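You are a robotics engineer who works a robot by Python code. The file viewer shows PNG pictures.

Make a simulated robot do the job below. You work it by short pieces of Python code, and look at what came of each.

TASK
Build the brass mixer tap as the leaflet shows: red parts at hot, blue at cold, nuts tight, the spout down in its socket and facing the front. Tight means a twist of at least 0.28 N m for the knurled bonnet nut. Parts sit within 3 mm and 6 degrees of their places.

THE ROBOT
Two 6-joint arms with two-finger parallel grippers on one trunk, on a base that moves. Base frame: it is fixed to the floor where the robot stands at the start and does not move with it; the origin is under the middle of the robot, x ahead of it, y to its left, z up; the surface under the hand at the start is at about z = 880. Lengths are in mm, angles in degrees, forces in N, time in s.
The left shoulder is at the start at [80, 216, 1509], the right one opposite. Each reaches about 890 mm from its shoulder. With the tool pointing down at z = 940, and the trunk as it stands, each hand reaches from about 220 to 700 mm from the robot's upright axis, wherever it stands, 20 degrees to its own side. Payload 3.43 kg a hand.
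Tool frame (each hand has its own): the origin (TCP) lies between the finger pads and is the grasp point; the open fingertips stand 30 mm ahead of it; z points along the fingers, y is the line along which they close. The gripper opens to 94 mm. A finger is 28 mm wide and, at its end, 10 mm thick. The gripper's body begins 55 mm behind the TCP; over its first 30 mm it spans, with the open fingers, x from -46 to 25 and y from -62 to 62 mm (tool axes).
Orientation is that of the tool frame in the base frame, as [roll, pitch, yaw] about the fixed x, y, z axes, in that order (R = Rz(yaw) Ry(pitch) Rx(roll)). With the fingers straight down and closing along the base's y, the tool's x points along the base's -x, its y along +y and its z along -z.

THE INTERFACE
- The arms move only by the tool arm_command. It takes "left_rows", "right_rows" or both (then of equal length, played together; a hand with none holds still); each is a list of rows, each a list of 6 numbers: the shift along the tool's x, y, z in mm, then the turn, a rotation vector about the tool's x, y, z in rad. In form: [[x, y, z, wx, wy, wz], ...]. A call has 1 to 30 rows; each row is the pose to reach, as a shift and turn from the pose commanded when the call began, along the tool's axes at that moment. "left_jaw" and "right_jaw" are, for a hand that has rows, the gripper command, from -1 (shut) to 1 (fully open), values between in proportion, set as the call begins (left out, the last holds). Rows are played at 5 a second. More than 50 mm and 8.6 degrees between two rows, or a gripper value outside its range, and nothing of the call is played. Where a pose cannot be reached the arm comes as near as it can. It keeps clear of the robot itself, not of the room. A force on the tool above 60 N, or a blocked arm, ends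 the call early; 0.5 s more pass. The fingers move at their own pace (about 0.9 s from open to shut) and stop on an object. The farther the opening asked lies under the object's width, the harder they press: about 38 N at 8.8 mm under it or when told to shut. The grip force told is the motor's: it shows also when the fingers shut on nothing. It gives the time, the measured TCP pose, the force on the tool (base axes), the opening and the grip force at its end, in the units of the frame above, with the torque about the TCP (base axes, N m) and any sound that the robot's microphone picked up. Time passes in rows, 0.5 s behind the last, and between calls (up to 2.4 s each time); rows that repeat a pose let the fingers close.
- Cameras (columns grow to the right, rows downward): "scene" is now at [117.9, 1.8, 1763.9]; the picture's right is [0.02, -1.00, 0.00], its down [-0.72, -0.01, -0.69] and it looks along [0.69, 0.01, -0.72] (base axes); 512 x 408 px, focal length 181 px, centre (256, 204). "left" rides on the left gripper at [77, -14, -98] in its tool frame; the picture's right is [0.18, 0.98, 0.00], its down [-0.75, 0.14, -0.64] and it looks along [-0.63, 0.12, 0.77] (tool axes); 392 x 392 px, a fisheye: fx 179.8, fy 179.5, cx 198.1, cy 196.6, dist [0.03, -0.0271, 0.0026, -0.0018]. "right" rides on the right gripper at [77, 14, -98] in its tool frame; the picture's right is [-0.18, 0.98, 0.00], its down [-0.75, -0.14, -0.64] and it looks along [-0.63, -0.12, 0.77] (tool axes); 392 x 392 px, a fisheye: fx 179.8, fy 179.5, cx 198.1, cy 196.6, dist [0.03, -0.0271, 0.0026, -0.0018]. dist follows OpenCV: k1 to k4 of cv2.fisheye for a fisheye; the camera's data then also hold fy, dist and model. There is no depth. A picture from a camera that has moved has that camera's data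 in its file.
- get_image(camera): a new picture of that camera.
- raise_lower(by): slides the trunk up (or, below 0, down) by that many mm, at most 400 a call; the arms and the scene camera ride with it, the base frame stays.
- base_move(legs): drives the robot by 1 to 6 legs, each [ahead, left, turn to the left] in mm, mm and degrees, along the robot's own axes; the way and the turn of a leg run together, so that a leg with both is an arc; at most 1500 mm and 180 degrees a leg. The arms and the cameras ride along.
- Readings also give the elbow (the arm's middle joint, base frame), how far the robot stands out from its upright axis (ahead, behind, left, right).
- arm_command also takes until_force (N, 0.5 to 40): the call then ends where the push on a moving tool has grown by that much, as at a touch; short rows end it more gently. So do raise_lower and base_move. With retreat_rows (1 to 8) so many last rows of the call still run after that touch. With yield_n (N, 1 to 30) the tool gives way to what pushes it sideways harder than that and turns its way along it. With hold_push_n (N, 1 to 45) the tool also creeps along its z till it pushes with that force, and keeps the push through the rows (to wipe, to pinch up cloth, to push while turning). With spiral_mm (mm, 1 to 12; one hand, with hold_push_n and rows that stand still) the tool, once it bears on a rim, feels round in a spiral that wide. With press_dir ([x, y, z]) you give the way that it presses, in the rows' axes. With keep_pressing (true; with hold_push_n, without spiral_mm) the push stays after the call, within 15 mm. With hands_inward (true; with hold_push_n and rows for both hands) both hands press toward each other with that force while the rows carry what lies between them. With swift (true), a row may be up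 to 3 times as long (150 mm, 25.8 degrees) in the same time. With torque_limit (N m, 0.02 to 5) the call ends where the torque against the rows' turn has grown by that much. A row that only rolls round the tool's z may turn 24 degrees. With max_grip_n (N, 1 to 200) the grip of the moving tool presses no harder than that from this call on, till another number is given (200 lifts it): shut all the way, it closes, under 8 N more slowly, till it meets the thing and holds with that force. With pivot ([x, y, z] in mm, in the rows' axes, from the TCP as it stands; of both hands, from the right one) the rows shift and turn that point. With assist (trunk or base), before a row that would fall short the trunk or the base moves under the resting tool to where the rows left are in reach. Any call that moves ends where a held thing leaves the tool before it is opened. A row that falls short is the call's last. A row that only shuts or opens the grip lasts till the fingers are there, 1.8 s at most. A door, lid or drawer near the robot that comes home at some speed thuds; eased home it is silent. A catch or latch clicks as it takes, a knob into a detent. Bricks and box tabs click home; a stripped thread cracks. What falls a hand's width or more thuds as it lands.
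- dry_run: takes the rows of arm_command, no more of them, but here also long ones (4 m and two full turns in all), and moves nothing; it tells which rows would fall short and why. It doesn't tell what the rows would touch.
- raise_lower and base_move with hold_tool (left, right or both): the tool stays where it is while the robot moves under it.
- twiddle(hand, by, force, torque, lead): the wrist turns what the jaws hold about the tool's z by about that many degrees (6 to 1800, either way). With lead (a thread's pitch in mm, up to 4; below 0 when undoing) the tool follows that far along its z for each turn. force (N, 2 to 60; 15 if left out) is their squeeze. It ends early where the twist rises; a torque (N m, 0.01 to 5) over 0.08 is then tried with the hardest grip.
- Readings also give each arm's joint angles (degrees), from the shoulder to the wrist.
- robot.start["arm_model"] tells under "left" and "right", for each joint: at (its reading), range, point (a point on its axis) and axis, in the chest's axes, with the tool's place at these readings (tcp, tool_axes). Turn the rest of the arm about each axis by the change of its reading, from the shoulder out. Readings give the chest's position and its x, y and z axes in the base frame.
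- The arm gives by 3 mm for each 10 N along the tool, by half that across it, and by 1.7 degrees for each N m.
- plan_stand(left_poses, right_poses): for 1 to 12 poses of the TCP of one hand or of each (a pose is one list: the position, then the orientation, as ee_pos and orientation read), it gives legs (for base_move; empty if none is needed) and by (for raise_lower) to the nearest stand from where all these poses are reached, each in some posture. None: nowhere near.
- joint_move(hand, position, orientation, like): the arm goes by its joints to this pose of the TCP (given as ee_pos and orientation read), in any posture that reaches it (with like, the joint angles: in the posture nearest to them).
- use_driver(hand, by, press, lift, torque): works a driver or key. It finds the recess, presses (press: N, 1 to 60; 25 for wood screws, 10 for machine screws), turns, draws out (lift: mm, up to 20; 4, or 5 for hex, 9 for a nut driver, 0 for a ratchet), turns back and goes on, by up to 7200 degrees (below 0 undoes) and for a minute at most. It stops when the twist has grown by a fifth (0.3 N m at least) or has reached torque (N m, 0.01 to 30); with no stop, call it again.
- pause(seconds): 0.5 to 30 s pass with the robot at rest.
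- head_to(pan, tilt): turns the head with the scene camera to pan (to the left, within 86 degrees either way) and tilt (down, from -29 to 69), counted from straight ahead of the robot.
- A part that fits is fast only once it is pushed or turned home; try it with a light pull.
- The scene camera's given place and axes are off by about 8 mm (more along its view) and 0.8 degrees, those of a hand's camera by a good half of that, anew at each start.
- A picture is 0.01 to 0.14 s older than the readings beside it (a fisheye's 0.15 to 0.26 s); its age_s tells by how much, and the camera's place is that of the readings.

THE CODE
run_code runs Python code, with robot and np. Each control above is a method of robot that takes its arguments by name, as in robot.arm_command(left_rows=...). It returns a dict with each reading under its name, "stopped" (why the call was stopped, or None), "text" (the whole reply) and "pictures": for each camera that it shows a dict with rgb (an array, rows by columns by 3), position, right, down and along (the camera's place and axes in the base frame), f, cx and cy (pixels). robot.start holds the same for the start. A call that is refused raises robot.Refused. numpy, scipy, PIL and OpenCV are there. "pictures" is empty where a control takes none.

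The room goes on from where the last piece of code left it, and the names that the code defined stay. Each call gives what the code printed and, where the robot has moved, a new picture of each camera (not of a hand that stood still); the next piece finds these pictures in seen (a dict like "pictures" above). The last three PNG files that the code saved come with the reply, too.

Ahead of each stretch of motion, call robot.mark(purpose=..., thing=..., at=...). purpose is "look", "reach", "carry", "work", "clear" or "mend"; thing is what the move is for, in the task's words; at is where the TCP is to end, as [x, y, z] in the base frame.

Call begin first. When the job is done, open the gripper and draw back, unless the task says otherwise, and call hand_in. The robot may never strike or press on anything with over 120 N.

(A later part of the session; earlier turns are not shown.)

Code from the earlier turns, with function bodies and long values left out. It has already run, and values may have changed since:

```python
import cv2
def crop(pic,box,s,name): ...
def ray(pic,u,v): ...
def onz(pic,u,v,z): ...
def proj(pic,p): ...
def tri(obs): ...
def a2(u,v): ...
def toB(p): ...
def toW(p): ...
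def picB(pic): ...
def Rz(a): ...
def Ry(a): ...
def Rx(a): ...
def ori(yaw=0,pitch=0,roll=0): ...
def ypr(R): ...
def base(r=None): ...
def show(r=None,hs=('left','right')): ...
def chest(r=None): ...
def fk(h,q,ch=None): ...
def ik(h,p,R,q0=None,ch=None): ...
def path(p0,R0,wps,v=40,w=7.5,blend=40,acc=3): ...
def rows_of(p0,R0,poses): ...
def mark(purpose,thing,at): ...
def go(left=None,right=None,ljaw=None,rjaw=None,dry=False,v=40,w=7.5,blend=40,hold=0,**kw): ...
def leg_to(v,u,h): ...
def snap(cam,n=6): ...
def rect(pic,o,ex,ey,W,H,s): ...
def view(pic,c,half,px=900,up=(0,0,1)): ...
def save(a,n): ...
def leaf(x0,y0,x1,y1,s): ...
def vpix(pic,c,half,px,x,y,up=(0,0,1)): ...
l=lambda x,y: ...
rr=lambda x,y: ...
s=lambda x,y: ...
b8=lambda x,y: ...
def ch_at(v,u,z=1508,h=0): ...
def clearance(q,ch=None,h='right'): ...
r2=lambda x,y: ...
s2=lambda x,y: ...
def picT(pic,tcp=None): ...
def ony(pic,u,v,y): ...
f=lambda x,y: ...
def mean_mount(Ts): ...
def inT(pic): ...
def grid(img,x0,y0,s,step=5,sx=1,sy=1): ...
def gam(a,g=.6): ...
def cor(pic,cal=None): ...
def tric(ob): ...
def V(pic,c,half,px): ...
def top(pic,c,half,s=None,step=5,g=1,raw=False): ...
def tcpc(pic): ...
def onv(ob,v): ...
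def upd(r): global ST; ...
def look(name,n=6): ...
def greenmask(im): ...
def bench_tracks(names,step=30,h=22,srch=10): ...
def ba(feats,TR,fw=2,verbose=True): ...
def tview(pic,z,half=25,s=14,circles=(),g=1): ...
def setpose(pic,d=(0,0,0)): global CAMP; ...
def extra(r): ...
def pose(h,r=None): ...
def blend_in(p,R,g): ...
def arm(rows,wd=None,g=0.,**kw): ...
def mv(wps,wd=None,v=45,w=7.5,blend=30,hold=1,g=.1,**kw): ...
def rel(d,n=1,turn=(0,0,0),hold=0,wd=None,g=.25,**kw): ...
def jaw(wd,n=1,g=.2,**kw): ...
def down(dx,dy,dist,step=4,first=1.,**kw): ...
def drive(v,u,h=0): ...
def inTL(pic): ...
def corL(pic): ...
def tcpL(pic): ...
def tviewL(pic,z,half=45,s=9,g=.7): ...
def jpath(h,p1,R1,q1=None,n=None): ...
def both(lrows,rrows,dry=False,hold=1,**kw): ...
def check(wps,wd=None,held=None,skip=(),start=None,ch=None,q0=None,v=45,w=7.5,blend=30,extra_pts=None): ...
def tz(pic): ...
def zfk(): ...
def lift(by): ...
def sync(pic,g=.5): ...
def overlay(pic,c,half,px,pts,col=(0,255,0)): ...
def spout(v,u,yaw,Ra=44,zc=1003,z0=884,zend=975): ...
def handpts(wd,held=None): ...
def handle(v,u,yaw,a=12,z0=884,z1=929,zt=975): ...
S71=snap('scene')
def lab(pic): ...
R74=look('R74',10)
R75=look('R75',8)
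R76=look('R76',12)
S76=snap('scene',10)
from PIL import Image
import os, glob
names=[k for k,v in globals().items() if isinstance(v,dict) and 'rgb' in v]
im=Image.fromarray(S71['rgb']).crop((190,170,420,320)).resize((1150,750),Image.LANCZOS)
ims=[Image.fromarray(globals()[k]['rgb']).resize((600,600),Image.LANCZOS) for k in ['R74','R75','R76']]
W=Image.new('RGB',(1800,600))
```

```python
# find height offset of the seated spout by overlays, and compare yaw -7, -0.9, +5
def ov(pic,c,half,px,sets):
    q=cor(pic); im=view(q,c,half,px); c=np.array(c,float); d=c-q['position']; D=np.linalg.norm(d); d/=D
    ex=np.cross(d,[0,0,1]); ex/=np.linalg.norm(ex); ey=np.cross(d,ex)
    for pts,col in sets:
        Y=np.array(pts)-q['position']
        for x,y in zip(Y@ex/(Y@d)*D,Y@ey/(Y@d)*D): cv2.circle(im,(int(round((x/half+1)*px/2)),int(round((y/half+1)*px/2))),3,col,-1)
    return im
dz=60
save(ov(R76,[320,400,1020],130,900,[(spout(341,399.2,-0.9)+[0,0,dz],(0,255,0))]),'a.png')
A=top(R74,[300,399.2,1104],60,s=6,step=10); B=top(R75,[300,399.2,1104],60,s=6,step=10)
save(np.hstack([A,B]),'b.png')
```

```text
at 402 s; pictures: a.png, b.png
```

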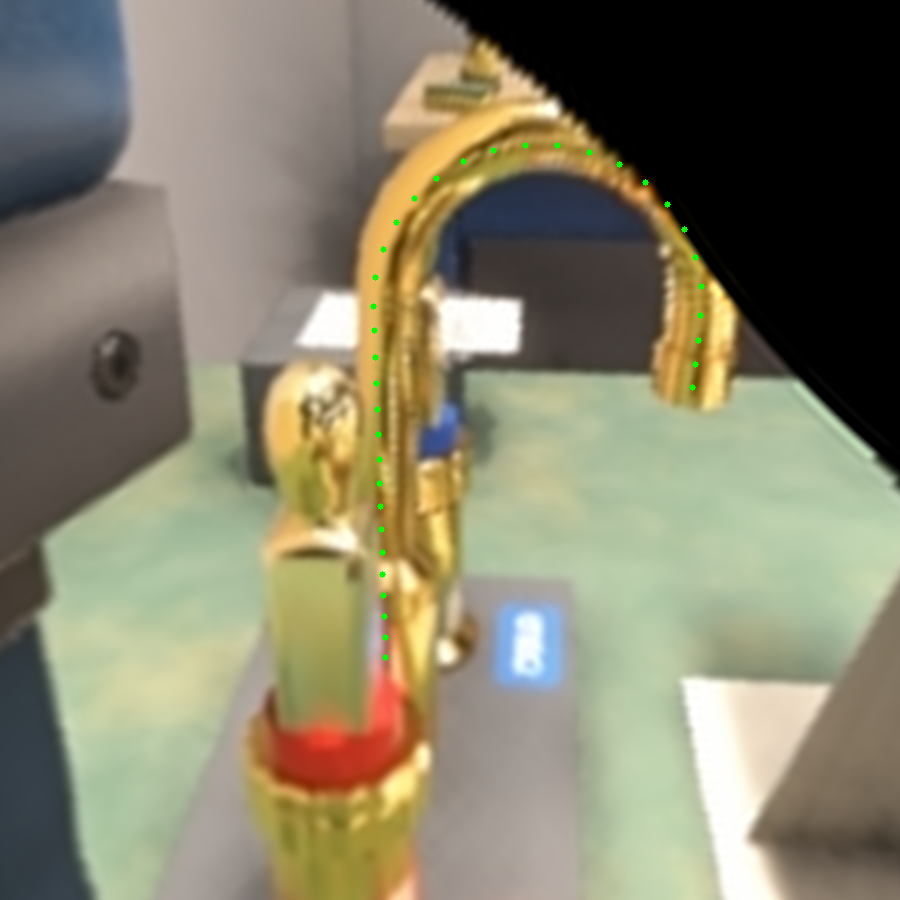

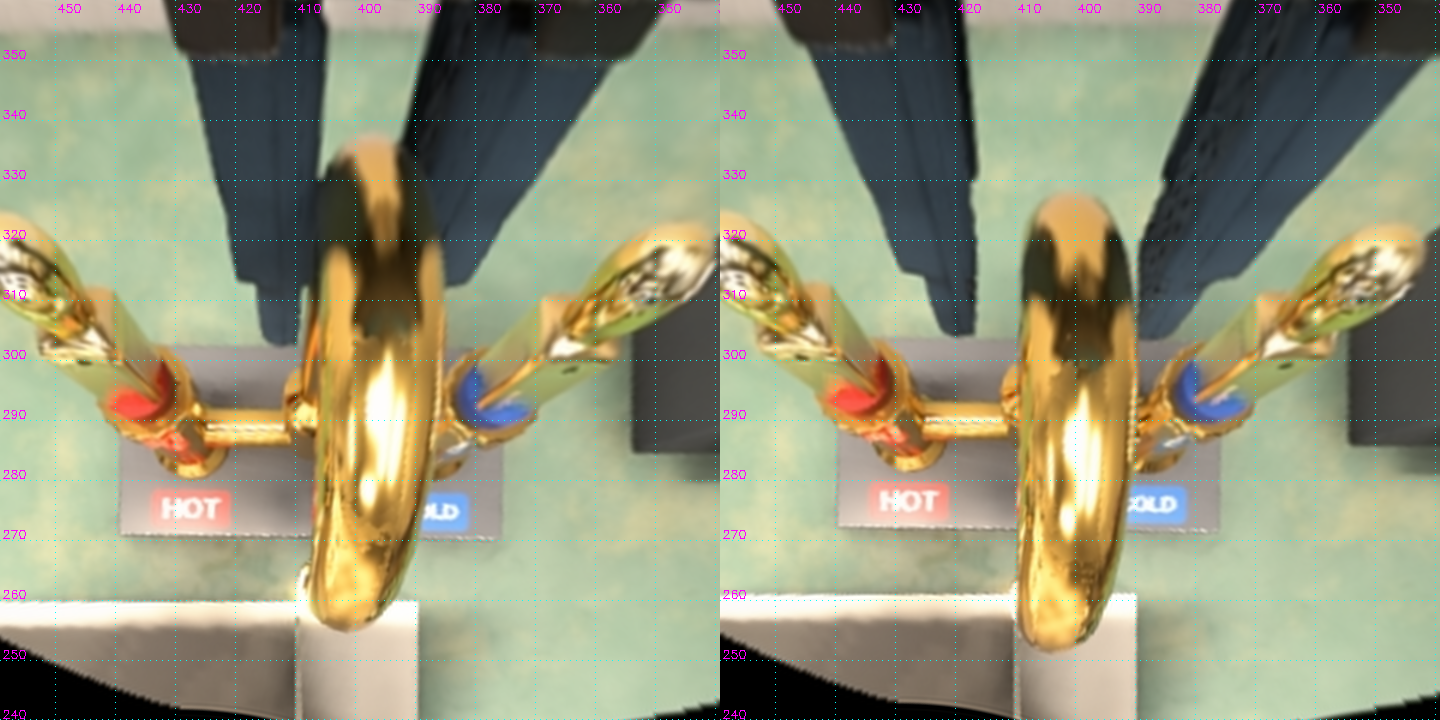

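Request:
hand_in()

```text
Handed in.
```

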